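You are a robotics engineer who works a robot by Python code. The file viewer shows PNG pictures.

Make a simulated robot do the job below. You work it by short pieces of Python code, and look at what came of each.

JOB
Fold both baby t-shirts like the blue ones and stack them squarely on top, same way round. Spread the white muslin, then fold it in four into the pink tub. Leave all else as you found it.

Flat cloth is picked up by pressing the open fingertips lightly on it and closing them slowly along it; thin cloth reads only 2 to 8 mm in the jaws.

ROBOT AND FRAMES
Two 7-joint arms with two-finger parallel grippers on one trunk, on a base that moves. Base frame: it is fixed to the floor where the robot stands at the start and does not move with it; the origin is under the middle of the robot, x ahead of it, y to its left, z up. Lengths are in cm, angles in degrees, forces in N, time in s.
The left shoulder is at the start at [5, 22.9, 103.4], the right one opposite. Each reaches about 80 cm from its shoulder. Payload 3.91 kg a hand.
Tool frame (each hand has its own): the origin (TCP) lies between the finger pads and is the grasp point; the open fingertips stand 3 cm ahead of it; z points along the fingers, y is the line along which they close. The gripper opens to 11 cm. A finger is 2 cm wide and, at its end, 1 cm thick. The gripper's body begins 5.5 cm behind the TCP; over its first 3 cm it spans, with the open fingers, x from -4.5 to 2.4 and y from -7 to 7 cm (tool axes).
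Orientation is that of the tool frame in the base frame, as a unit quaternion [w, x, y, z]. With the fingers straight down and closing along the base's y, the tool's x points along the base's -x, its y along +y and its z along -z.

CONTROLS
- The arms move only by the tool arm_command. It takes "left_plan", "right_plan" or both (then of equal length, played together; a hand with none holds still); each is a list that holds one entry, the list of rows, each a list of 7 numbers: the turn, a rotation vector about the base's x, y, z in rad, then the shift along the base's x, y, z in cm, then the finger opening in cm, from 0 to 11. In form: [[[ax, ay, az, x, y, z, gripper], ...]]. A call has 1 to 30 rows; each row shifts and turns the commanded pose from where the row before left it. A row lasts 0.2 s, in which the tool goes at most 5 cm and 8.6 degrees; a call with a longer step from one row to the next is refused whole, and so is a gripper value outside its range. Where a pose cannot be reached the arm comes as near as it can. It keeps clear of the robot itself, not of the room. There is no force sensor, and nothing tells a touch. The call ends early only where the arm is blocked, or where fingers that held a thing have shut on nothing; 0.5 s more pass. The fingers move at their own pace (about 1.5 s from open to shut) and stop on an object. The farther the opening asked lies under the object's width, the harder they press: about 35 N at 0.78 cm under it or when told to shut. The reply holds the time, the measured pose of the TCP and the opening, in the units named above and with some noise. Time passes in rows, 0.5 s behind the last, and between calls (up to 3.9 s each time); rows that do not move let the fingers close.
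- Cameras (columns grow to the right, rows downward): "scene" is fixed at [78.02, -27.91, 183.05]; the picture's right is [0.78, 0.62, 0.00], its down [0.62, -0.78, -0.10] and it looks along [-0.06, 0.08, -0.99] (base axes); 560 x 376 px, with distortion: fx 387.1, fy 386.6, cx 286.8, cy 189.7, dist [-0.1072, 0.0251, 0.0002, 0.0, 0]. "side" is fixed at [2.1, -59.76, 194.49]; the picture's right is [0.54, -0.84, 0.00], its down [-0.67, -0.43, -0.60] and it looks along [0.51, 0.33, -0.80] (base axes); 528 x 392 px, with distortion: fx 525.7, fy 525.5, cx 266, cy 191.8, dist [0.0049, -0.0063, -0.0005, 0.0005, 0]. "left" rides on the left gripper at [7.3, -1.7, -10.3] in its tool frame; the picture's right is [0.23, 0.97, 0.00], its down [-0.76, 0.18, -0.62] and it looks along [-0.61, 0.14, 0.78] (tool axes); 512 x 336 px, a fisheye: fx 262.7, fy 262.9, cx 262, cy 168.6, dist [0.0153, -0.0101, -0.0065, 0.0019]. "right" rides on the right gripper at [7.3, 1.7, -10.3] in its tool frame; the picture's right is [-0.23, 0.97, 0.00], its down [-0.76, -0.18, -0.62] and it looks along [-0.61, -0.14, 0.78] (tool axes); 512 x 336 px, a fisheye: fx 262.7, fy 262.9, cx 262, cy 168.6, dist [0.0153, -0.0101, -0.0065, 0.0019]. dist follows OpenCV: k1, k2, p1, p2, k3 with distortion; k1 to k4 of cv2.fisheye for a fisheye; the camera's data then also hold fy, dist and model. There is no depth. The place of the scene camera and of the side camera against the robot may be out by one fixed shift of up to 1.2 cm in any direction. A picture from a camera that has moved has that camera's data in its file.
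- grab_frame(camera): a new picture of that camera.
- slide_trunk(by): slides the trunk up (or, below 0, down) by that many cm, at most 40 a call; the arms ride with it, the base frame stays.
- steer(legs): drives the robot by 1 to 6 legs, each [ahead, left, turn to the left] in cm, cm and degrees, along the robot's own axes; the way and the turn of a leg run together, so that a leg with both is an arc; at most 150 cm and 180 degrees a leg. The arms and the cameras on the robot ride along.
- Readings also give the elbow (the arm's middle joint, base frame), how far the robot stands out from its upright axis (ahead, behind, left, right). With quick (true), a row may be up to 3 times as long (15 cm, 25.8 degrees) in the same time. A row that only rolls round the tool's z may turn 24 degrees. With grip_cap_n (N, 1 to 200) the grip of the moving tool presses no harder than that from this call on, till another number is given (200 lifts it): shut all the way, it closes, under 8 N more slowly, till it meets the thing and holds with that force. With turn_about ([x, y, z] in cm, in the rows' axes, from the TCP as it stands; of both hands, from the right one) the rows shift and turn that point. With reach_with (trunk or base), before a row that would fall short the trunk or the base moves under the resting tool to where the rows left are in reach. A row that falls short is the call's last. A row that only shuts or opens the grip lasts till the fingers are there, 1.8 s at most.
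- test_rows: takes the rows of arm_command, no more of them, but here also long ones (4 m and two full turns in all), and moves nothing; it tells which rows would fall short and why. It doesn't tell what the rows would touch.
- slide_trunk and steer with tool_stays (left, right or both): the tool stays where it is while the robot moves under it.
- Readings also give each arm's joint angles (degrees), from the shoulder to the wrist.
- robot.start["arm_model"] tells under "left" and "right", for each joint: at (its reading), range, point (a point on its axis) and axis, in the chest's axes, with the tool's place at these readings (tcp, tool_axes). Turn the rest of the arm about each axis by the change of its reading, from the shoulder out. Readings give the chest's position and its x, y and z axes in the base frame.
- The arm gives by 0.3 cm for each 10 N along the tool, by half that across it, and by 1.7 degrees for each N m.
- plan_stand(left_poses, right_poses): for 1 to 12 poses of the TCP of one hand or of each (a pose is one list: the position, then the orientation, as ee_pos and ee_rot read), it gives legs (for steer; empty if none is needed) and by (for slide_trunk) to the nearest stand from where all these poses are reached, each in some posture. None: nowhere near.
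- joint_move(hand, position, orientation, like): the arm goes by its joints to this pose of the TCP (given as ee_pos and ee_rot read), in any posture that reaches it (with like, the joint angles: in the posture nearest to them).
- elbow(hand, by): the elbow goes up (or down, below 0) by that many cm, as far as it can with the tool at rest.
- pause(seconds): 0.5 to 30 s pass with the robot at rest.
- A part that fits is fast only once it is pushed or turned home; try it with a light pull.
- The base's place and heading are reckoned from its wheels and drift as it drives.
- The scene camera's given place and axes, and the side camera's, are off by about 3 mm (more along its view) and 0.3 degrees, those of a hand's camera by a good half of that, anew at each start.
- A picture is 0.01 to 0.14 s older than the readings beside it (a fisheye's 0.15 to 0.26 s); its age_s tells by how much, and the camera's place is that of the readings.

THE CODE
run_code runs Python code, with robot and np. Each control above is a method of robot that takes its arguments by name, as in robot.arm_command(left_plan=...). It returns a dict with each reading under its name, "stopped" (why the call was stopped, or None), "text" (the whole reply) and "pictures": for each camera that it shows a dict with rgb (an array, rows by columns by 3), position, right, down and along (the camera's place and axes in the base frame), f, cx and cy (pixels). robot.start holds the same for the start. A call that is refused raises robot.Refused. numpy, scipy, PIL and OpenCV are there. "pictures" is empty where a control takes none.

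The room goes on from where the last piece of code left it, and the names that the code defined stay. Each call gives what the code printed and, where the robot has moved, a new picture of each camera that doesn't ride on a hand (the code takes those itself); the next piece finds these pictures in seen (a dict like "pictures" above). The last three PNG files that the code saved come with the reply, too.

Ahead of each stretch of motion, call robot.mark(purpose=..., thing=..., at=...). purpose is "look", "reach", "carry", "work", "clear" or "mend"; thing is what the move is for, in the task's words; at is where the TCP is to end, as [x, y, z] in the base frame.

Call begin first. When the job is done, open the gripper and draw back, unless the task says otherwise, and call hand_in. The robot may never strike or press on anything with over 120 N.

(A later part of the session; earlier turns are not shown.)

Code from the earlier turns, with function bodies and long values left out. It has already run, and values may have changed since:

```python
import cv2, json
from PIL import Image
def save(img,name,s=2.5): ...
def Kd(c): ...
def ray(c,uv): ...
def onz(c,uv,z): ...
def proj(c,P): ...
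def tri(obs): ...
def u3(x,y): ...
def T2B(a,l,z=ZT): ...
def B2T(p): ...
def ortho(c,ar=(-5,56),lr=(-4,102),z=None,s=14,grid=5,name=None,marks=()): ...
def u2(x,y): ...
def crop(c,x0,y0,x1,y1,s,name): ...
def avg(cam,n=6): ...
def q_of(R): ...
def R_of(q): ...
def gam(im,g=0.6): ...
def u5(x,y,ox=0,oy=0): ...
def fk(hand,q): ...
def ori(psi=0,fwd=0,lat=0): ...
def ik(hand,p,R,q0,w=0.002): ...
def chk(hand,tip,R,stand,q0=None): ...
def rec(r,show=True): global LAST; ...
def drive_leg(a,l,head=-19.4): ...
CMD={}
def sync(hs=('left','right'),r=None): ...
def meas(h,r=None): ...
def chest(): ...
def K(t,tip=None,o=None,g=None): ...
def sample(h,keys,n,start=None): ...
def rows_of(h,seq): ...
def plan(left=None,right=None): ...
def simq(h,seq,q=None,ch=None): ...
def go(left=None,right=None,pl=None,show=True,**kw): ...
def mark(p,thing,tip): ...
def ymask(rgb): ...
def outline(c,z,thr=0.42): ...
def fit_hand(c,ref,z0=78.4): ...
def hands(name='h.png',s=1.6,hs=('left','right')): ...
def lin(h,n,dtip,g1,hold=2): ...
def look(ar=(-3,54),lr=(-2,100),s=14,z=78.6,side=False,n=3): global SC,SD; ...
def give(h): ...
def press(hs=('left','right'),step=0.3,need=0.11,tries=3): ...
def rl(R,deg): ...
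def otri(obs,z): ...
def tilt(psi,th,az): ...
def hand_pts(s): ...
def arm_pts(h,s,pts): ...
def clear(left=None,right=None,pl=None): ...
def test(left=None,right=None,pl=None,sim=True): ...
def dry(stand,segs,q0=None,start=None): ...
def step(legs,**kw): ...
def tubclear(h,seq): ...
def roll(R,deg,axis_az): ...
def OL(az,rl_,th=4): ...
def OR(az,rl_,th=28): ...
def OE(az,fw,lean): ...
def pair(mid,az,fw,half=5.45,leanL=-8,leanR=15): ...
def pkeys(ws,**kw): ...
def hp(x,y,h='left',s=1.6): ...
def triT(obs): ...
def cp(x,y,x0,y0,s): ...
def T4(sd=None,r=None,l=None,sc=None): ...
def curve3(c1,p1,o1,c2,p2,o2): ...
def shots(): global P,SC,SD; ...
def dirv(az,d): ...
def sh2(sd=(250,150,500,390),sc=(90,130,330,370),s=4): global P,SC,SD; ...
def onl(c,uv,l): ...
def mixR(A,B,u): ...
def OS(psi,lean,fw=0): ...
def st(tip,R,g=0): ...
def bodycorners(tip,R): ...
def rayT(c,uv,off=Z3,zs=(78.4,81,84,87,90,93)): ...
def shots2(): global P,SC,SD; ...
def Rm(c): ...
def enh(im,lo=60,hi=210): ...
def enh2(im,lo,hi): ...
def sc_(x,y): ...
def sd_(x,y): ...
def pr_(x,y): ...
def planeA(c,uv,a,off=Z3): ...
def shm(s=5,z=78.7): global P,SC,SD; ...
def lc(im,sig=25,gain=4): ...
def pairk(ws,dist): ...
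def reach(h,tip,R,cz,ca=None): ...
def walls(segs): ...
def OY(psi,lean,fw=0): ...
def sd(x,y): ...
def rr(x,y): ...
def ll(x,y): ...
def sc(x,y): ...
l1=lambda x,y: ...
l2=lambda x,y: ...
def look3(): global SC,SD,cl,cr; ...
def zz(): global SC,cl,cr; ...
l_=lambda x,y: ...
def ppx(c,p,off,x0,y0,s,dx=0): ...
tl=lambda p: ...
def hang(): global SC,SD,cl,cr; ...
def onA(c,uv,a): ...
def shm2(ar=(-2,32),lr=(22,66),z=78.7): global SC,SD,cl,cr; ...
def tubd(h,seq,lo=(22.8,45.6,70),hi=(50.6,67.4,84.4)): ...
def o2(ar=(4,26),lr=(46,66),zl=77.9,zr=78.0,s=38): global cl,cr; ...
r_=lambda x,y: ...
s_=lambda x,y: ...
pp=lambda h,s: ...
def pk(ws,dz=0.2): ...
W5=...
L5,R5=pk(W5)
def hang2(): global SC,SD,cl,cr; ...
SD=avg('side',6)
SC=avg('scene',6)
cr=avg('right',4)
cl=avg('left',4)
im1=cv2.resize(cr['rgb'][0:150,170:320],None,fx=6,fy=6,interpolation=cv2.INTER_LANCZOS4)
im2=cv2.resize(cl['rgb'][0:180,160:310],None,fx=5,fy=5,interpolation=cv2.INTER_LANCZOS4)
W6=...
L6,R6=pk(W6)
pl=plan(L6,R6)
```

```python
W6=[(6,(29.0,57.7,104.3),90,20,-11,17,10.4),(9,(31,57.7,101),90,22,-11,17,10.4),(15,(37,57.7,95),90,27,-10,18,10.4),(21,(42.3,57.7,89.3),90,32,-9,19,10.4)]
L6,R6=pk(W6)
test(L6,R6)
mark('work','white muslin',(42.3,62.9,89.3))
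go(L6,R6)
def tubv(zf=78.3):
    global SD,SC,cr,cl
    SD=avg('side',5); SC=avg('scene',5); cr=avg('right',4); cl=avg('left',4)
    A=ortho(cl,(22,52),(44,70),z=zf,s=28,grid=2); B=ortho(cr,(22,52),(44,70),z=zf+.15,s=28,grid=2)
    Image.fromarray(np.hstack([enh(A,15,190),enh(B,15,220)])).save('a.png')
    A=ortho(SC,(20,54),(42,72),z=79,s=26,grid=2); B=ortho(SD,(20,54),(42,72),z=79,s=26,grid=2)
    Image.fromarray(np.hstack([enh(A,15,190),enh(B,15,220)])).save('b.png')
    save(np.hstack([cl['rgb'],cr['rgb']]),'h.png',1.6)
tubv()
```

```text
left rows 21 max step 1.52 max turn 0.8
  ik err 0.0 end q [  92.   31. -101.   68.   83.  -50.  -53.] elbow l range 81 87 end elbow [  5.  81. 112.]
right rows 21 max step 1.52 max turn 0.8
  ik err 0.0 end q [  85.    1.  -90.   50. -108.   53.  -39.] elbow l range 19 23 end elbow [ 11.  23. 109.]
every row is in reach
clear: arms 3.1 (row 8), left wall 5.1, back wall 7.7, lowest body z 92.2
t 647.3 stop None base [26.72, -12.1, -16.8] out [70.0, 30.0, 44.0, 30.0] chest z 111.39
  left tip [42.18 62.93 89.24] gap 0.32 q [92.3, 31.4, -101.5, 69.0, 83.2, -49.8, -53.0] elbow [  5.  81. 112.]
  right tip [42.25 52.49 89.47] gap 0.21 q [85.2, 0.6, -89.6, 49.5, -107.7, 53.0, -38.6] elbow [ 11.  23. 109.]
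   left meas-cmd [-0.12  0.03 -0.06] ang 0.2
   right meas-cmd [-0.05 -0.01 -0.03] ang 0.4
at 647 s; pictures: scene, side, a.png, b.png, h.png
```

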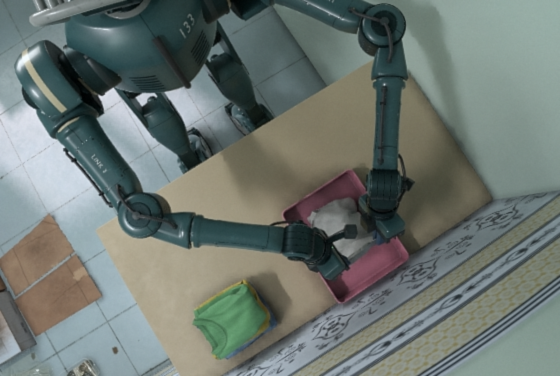

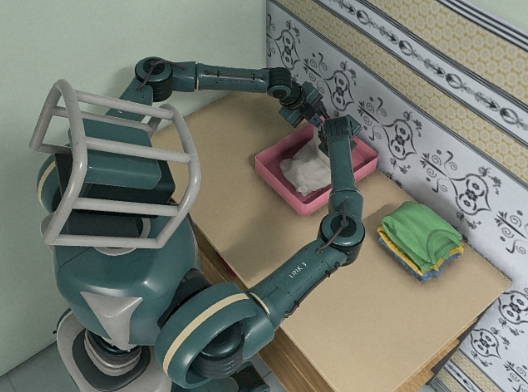

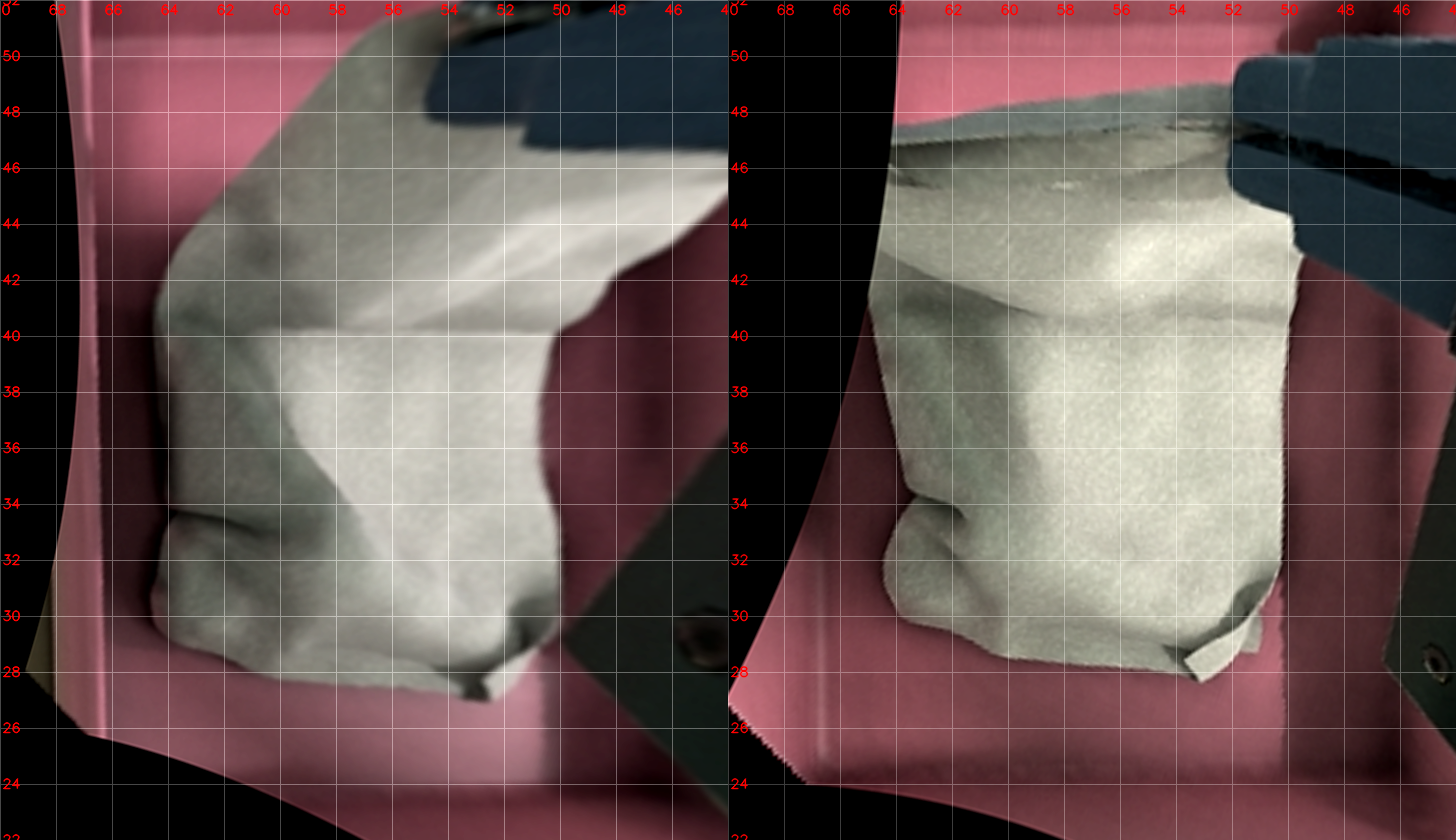

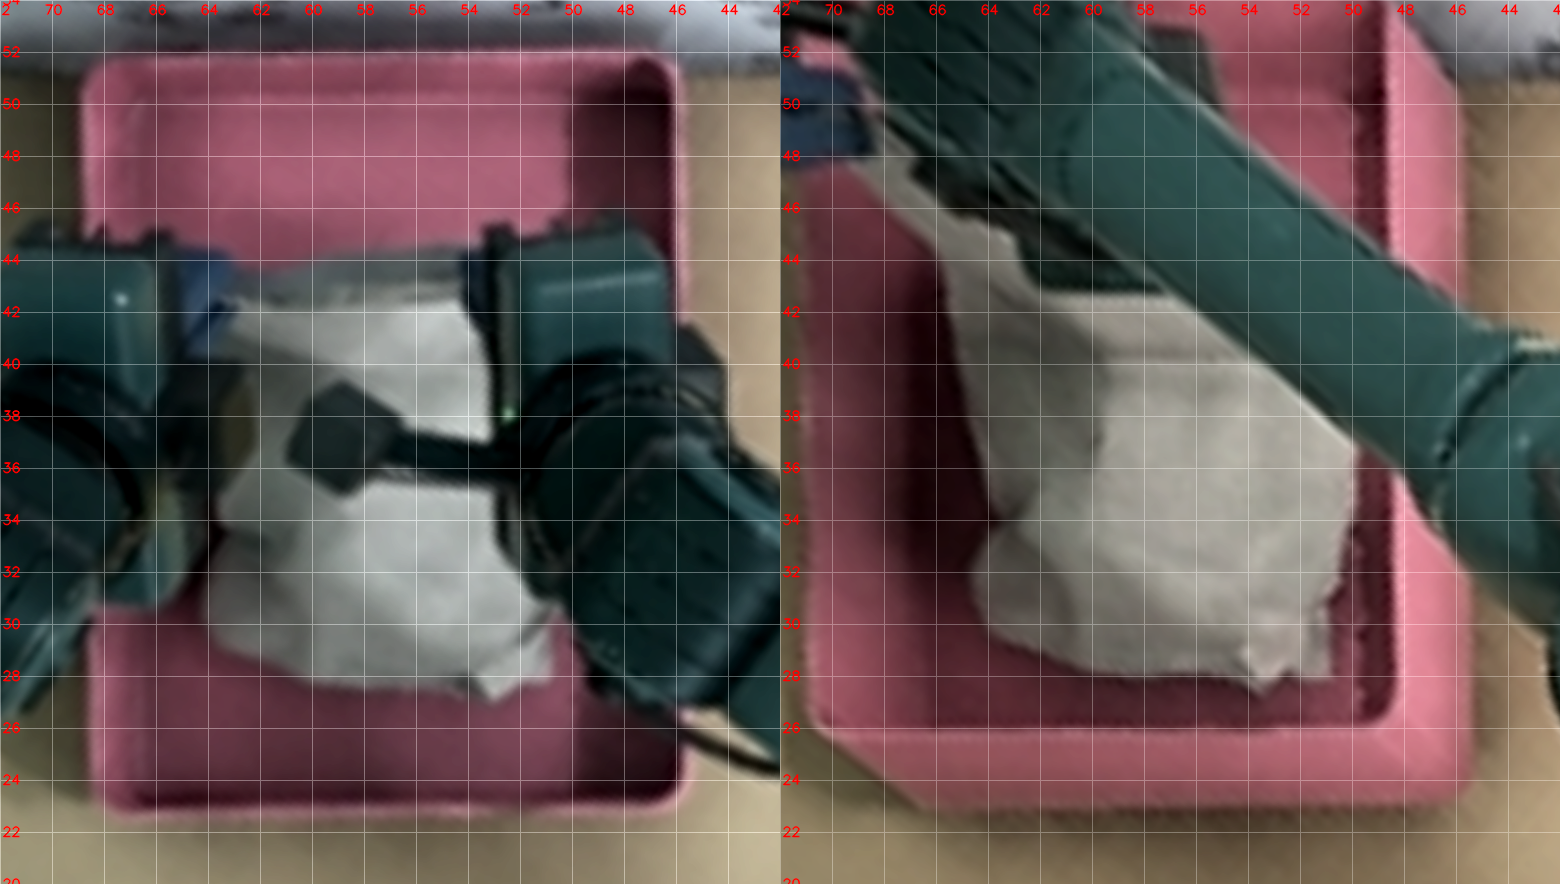

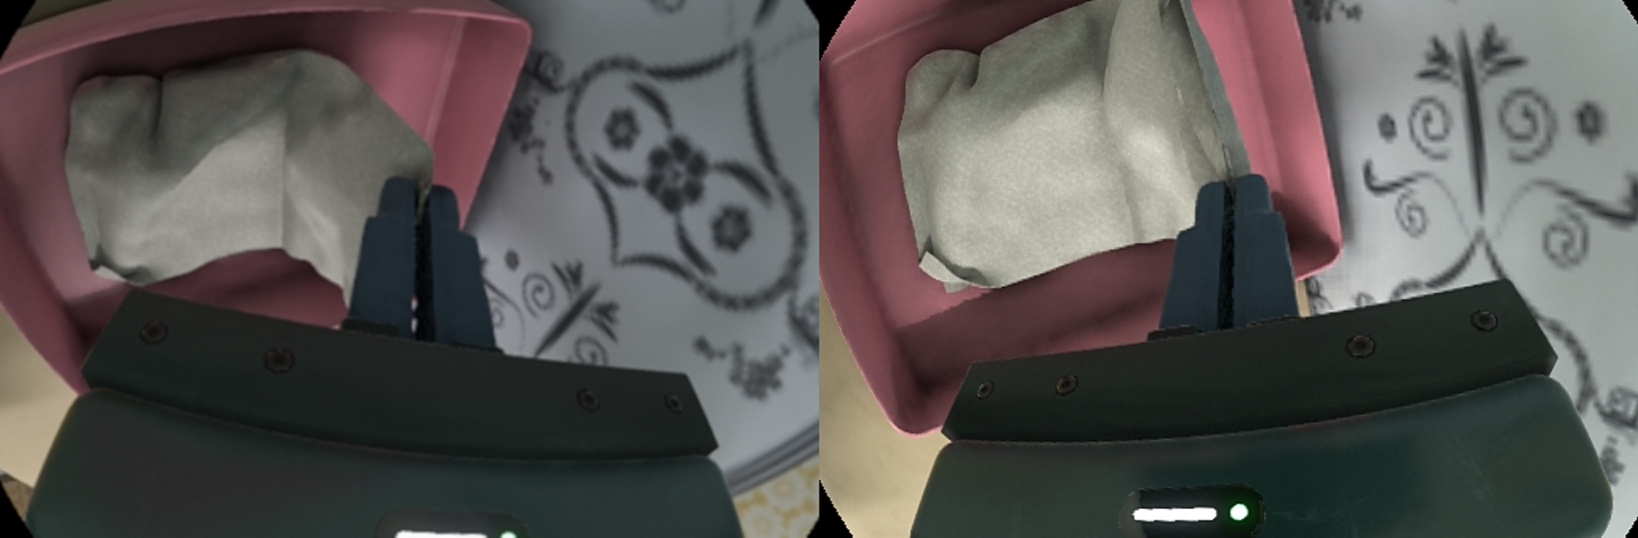

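```python
def pk2(ws,da=0.4):
    Lk,Rk=pk(ws)
    for k in Rk: k['tip']=k['tip']+[da,0,0]
    return Lk,Rk
W7=[(3,(41.0,57.7,88.3),90,31,-9,19,10.4),(8,(36.8,57.7,86),90,27,-10,18,10.4),(13,(32.8,57.7,83.0),90,22,-11,17,10.4)]
L7,R7=pk2(W7)
test(L7,R7)
pl=plan(L7,R7); print(tubd('left',pl['left'][-3:]),tubd('right',pl['right'][-3:]))
mark('work','white muslin',(32.8,62.9,83))
go(L7,R7)
tubv()
```

```text
left rows 13 max step 1.01 max turn 1.0
  ik err 0.0 end q [  90.   40. -105.   86.   83.  -52.  -45.] elbow l range 82 85 end elbow [  2.  85. 111.]
right rows 13 max step 1.05 max turn 1.0
  ik err 0.0 end q [  81.    7.  -93.   69. -110.   59.  -23.] elbow l range 20 23 end elbow [ 11.  20. 107.]
every row is in reach
clear: arms 3.0 (row 12), left wall 6.6, back wall 7.9, lowest body z 87.6
[3.7 3.4 3.2] [3.9 3.5 3. ]
t 650.4 stop None base [26.72, -12.1, -16.8] out [62.0, 30.0, 48.0, 30.0] chest z 111.5
  left tip [32.62 62.86 82.92] gap 0.32 q [89.4, 40.6, -104.7, 86.9, 81.8, -51.4, -44.6] elbow [  2.  86. 111.]
  right tip [33.22 52.49 83.24] gap 0.21 q [81.3, 6.6, -93.4, 68.5, -110.4, 58.5, -22.7] elbow [ 11.  20. 107.]
   left meas-cmd [-0.18 -0.04 -0.08] ang 0.2
   right meas-cmd [ 0.02 -0.01  0.04] ang 0.6
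at 650 s; pictures: scene, side, a.png, b.png, h.png
```

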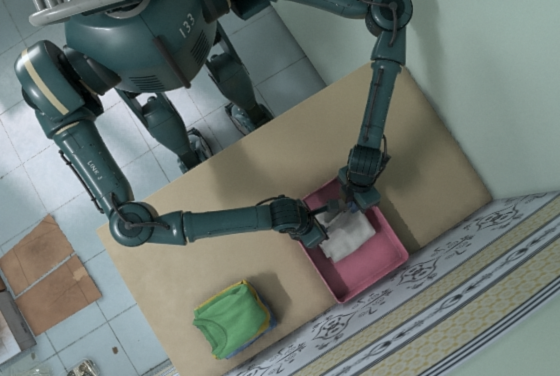

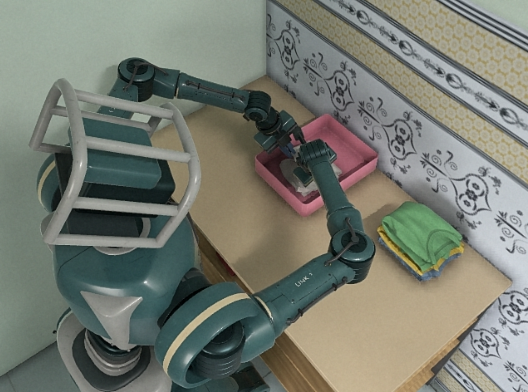

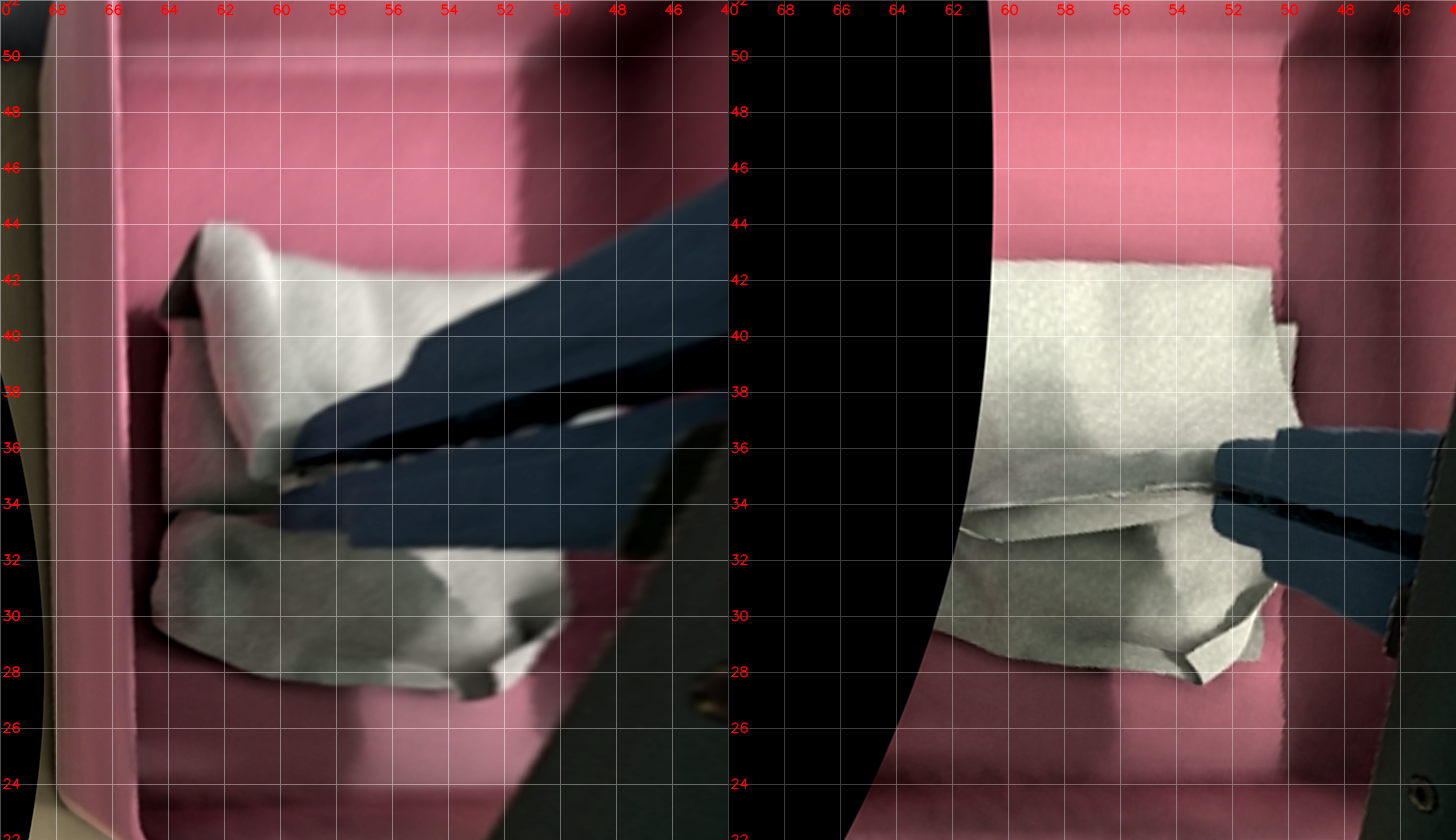

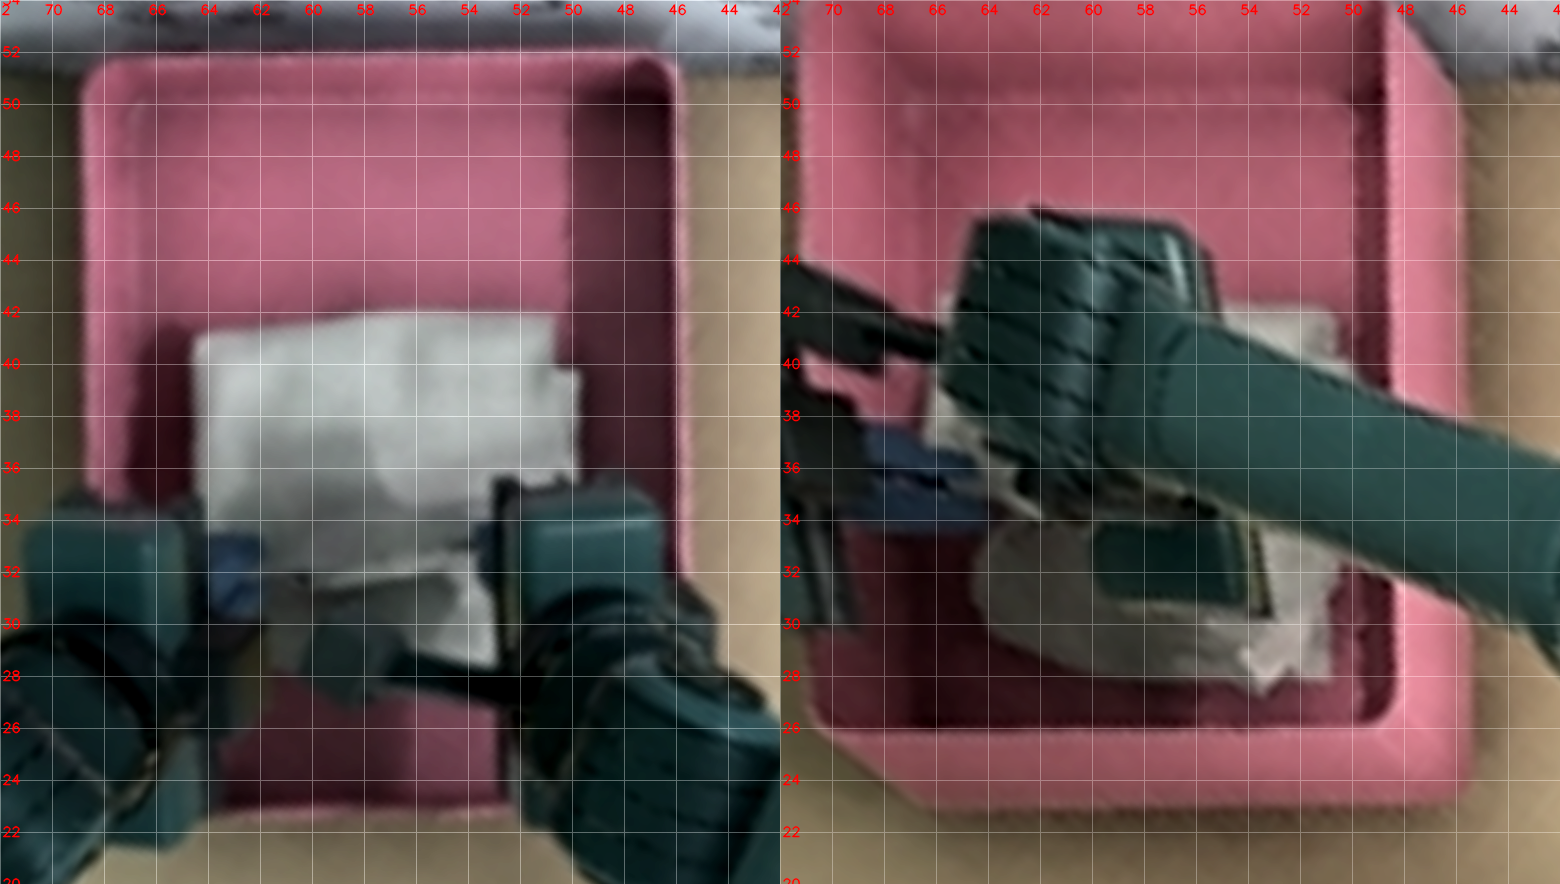

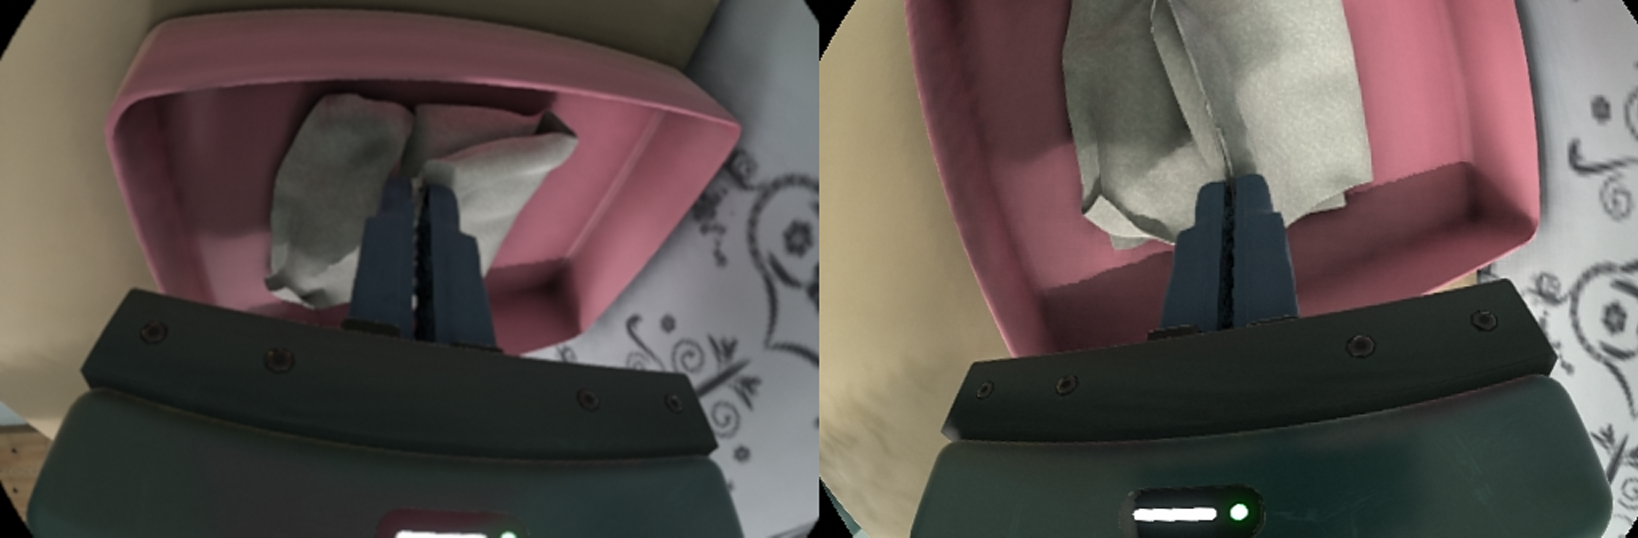

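```python
W8=[(6,(30.2,57.7,81.0),90,18,-11,17,10.4)]
L8,R8=pk2(W8,da=0.2)
test(L8,R8)
pl=plan(L8,R8); print(tubd('left',pl['left'][-2:]),tubd('right',pl['right'][-2:]))
mark('work','white muslin',(30.2,62.9,81))
go(L8,R8)
tubv()
```

```text
left rows 6 max step 0.64 max turn 0.7
  ik err 0.0 end q [  88.   41. -106.   89.   83.  -53.  -44.] elbow l range 86 86 end elbow [  2.  86. 110.]
right rows 6 max step 0.67 max turn 0.7
  ik err 0.0 end q [  80.    8.  -94.   72. -109.   60.  -21.] elbow l range 19 20 end elbow [ 11.  19. 106.]
every row is in reach
clear: arms 3.0 (row 0), left wall 6.1, back wall 15.4, lowest body z 86.2
[2.9 2.9] [2.2 2.2]
t 652.0 stop None base [26.72, -12.1, -16.8] out [60.0, 30.0, 49.0, 31.0] chest z 111.5
  left tip [30.03 62.95 80.89] gap 0.32 q [87.8, 41.9, -105.1, 89.2, 82.9, -52.8, -44.2] elbow [  2.  86. 110.]
  right tip [30.42 52.52 81.19] gap 0.21 q [79.5, 7.5, -93.8, 71.7, -109.2, 59.6, -21.0] elbow [ 11.  19. 106.]
   left meas-cmd [-0.17  0.05 -0.11] ang 0.2
   right meas-cmd [ 0.02  0.02 -0.01] ang 0.2
at 652 s; pictures: scene, side, a.png, b.png, h.png
```

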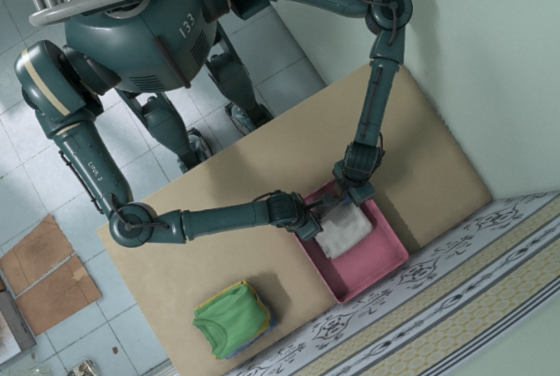

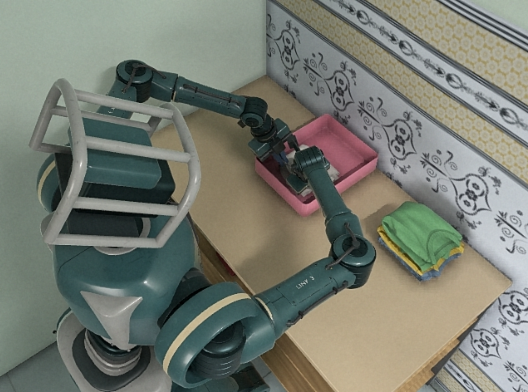

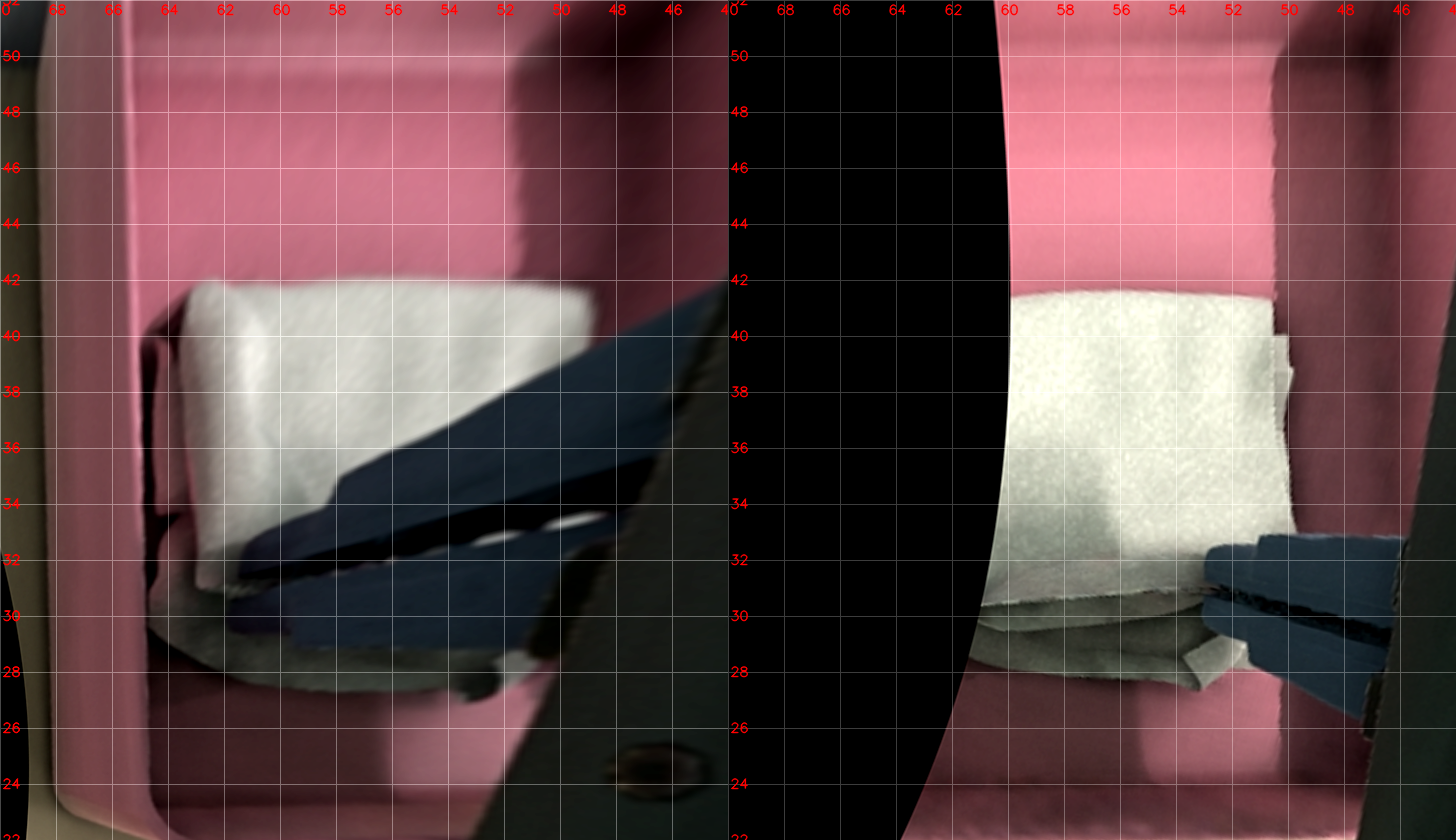

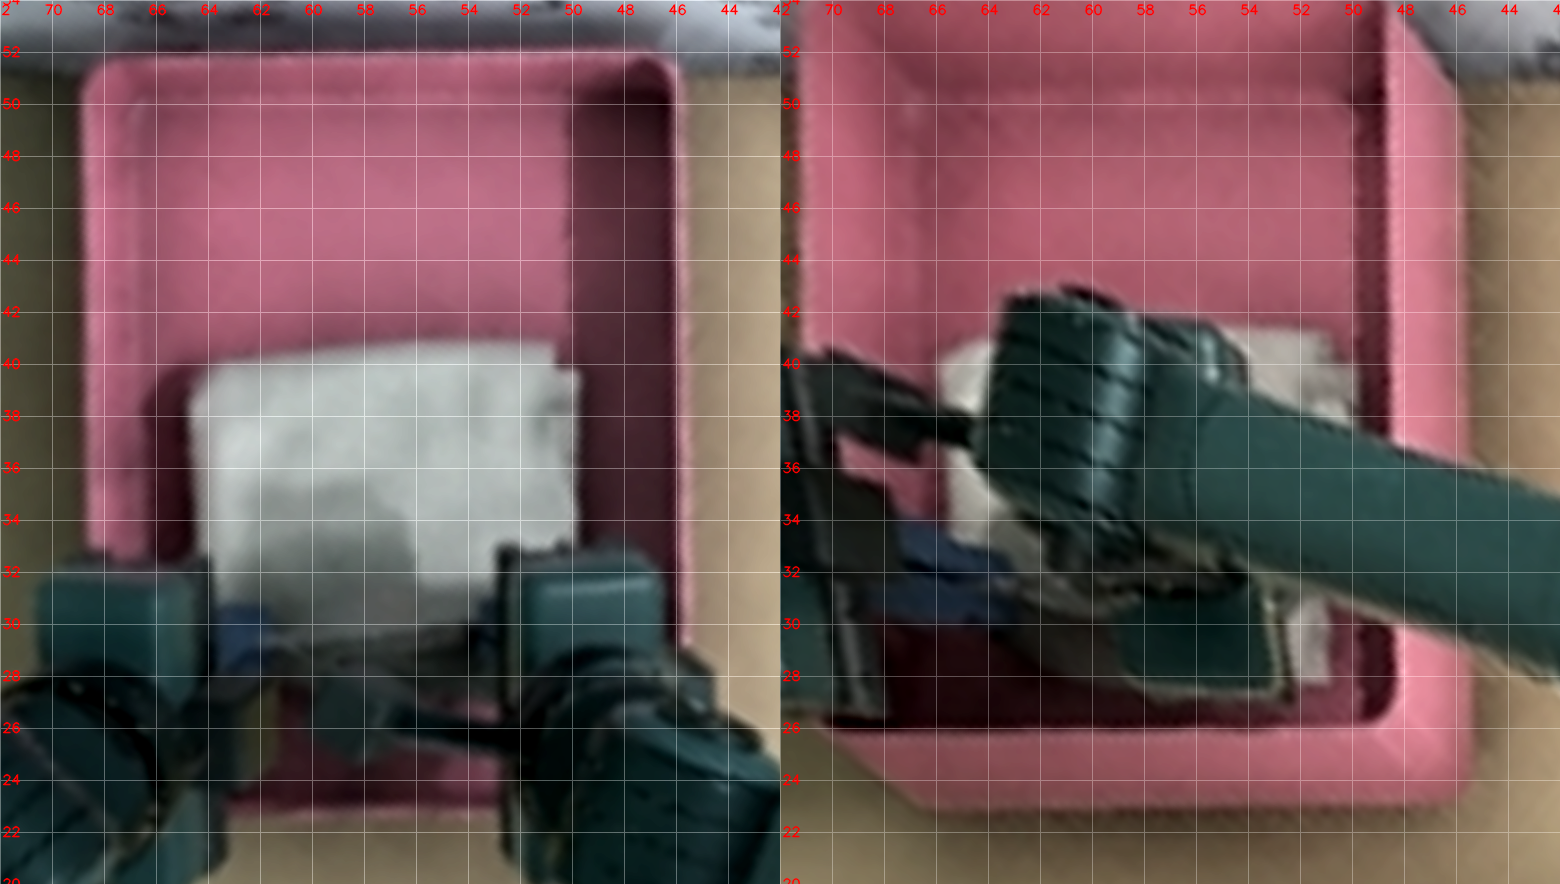

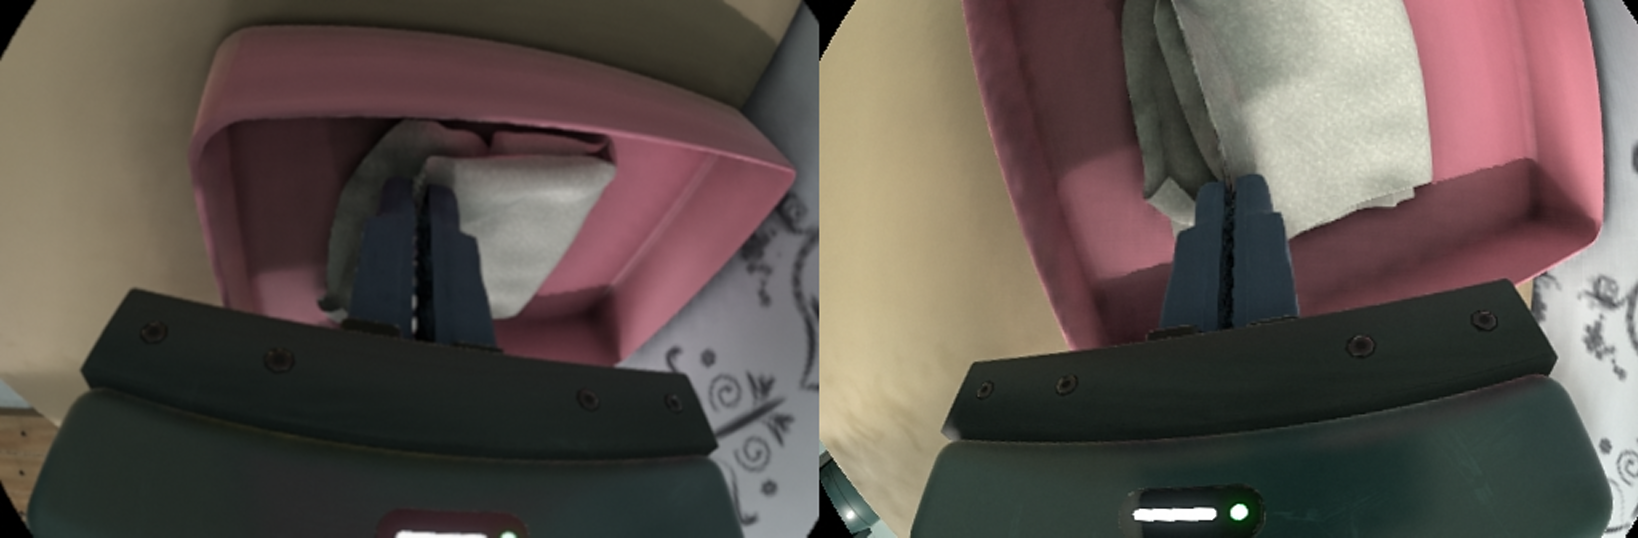

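```python
import inspect
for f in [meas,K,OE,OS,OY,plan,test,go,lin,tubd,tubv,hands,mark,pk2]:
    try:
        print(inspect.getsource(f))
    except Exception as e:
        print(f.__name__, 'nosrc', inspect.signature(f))
print(CMD)
print(meas())
```

```text
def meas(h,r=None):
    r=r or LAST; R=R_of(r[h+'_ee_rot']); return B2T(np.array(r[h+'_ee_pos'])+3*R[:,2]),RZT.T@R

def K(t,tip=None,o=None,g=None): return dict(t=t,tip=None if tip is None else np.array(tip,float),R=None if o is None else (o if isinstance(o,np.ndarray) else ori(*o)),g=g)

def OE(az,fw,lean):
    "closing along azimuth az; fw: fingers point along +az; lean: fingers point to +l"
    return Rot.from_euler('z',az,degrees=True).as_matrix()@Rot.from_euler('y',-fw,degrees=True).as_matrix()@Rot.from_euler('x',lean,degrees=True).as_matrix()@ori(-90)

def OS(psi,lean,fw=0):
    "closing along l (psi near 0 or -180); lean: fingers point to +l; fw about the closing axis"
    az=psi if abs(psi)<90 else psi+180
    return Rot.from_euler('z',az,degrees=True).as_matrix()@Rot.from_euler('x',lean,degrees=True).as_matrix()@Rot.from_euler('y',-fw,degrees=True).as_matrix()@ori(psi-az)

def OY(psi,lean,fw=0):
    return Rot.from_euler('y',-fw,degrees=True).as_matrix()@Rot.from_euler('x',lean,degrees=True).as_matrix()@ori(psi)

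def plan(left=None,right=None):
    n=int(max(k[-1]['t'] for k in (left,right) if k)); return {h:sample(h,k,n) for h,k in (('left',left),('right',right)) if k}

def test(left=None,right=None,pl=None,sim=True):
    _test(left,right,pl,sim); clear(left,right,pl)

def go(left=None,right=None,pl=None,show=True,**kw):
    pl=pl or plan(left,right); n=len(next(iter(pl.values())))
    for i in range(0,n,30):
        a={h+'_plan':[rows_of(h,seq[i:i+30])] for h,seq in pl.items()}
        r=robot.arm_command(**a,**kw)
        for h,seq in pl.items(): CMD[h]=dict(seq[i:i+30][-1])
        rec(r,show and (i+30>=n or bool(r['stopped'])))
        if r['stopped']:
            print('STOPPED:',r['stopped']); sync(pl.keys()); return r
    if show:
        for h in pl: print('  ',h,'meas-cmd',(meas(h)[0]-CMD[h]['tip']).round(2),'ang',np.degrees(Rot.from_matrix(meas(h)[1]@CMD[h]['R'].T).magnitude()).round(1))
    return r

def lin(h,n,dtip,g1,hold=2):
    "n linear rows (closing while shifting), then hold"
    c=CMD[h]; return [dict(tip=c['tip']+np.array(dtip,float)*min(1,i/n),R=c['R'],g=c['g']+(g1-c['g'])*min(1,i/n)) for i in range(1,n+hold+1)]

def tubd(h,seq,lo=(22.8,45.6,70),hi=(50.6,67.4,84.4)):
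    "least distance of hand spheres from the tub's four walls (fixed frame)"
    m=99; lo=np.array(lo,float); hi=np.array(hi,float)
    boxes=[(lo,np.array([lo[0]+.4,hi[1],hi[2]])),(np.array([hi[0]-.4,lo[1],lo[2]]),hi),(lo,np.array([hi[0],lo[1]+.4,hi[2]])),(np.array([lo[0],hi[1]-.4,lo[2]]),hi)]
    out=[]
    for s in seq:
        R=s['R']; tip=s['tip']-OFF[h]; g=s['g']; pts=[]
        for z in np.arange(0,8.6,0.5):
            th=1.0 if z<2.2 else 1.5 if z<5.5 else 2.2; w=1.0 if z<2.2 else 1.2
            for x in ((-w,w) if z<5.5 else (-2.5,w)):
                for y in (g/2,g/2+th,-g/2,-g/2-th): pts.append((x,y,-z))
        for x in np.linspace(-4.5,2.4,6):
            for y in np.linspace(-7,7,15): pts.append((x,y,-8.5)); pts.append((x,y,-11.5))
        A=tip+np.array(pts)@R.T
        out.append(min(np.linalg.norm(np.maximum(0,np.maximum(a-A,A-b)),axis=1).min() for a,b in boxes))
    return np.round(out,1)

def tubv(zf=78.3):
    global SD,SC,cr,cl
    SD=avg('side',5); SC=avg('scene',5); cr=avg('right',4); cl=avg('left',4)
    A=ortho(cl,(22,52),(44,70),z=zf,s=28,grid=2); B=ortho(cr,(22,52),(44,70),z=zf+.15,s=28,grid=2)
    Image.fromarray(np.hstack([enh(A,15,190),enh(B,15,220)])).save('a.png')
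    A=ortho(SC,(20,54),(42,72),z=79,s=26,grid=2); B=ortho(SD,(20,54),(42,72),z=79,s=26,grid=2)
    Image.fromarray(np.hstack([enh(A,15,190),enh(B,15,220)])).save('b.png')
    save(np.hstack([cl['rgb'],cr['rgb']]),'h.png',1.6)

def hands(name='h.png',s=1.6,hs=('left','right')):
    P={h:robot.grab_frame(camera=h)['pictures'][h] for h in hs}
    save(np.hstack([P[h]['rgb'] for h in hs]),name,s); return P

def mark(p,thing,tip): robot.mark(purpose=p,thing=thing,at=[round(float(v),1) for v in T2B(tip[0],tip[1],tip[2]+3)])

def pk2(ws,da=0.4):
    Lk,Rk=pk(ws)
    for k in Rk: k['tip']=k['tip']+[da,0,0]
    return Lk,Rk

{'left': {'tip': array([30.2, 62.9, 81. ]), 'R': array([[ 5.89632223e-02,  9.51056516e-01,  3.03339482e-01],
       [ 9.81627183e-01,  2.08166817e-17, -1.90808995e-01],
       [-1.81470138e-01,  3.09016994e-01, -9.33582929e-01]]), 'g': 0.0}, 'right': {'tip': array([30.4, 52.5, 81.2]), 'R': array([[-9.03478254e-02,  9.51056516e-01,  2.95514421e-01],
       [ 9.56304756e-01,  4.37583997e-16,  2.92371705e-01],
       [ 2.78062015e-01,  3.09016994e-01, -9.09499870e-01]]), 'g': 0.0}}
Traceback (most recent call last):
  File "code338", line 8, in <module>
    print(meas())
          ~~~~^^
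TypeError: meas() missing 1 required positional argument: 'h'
at 652 s; pictures: none, as the robot has not moved
```

```python
tubv(); print(meas('left')[0],meas('right')[0])
```

```text
[30.03417069 62.94922745 80.89192339] [30.4154598  52.51794543 81.18969859]
at 652 s; pictures: a.png, b.png, h.png
```

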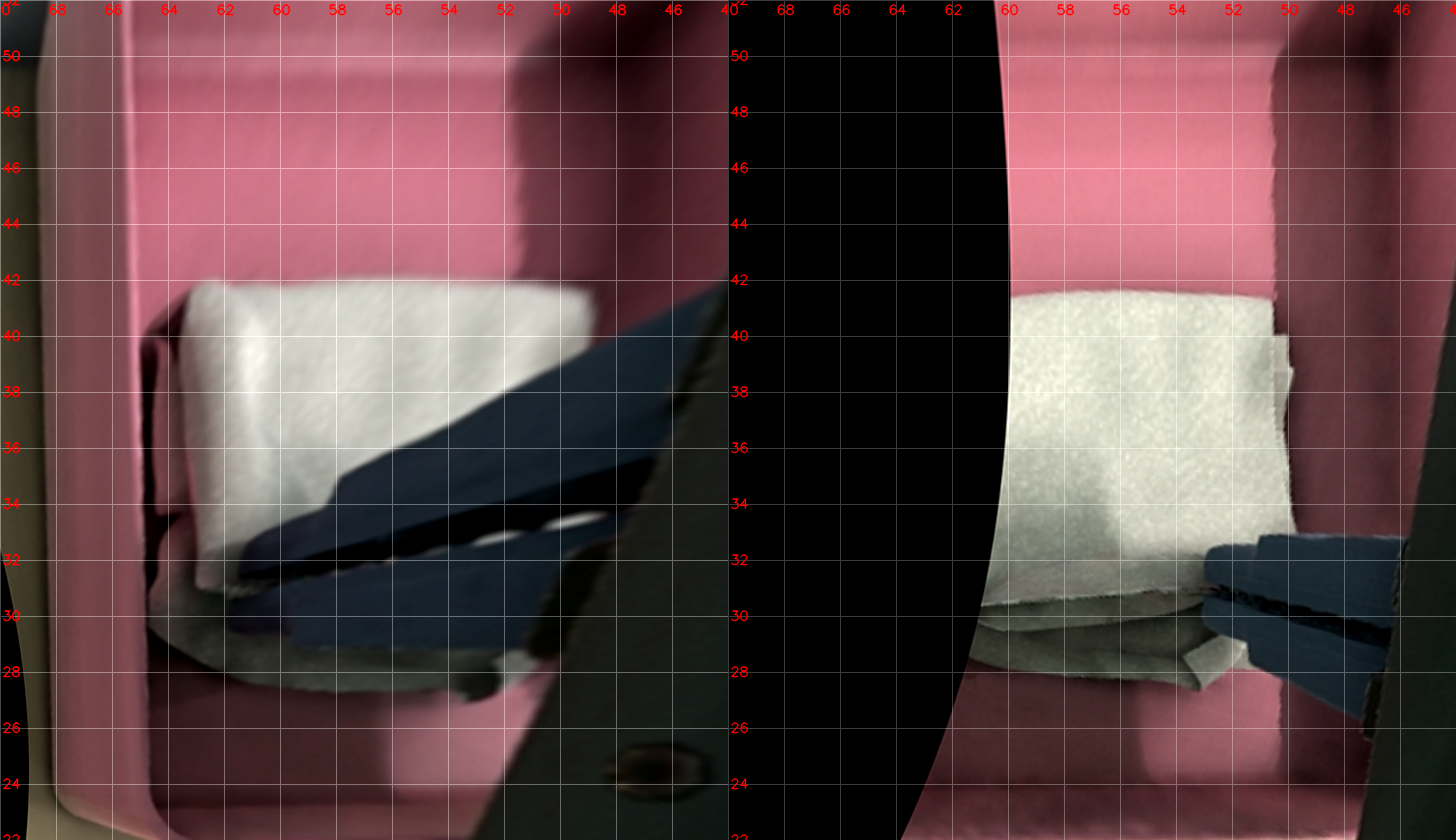

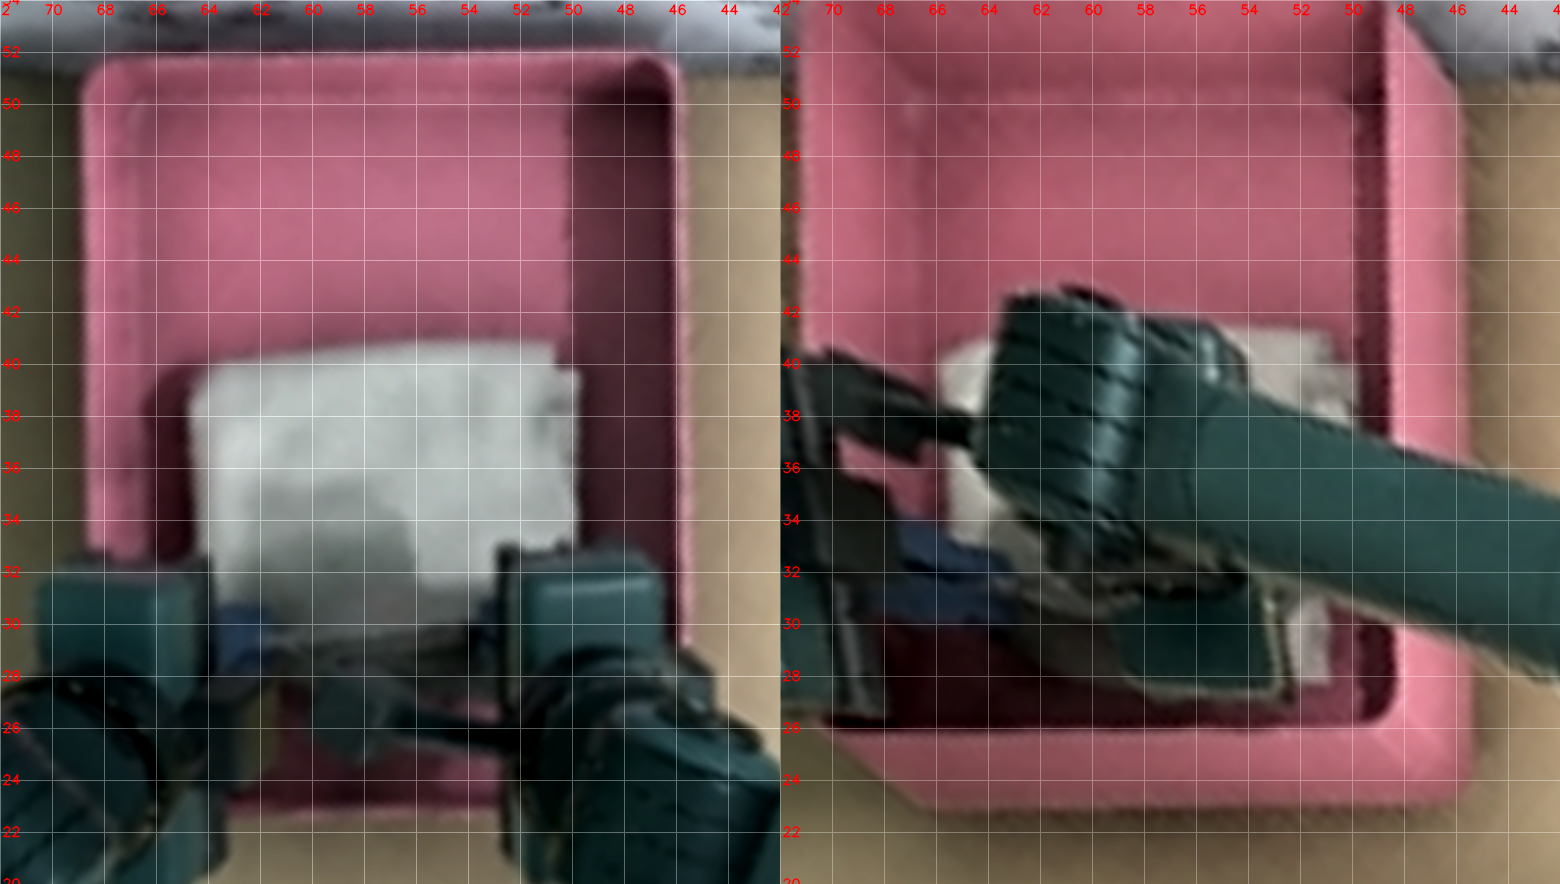

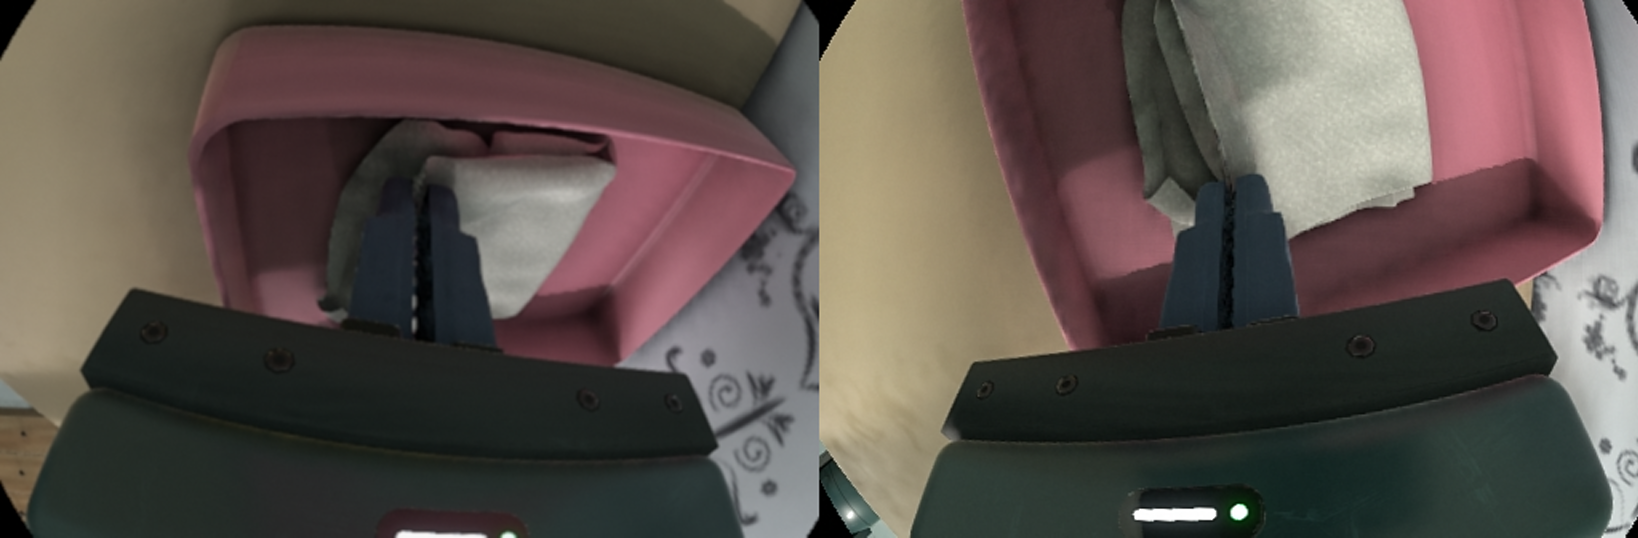

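```python
pl={h:lin(h,5,(-1.0,0,0.1),2.4,hold=2) for h in ('left','right')}
for h in pl: print(h,tubd(h,pl[h]))
test(pl=pl)
mark('clear','white muslin',CMD['left']['tip']+[-1,0,0.1])
r=go(pl=pl)
P=hands('h.png')
```

```text
left [2.7 2.4 2.  1.6 1.4 1.4 1.4]
right [2.3 2.2 1.8 1.4 1.  1.  1. ]
left rows 7 max step 0.2 max turn 0.0
  ik err 0.0 end q [  88.   43. -105.   92.   82.  -53.  -42.] elbow l range 86 87 end elbow [  1.  87. 110.]
right rows 7 max step 0.2 max turn 0.0
  ik err 0.0 end q [  80.    8.  -94.   75. -110.   60.  -19.] elbow l range 19 19 end elbow [ 11.  19. 106.]
every row is in reach
clear: arms 3.1 (row 0), left wall 5.5, back wall 17.5, lowest body z 86.2
t 653.5 stop None base [26.72, -12.1, -16.8] out [59.0, 30.0, 50.0, 31.0] chest z 111.5
  left tip [29.09 62.93 81.  ] gap 2.42 q [88.0, 43.2, -105.3, 91.9, 81.7, -53.0, -42.5] elbow [  1.  87. 110.]
  right tip [29.36 52.53 81.27] gap 2.36 q [79.7, 8.3, -94.1, 74.7, -110.3, 60.0, -18.5] elbow [ 11.  19. 106.]
   left meas-cmd [-0.11  0.03 -0.1 ] ang 0.2
   right meas-cmd [-0.04  0.03 -0.03] ang 0.2
at 654 s; pictures: scene, side, h.png
```

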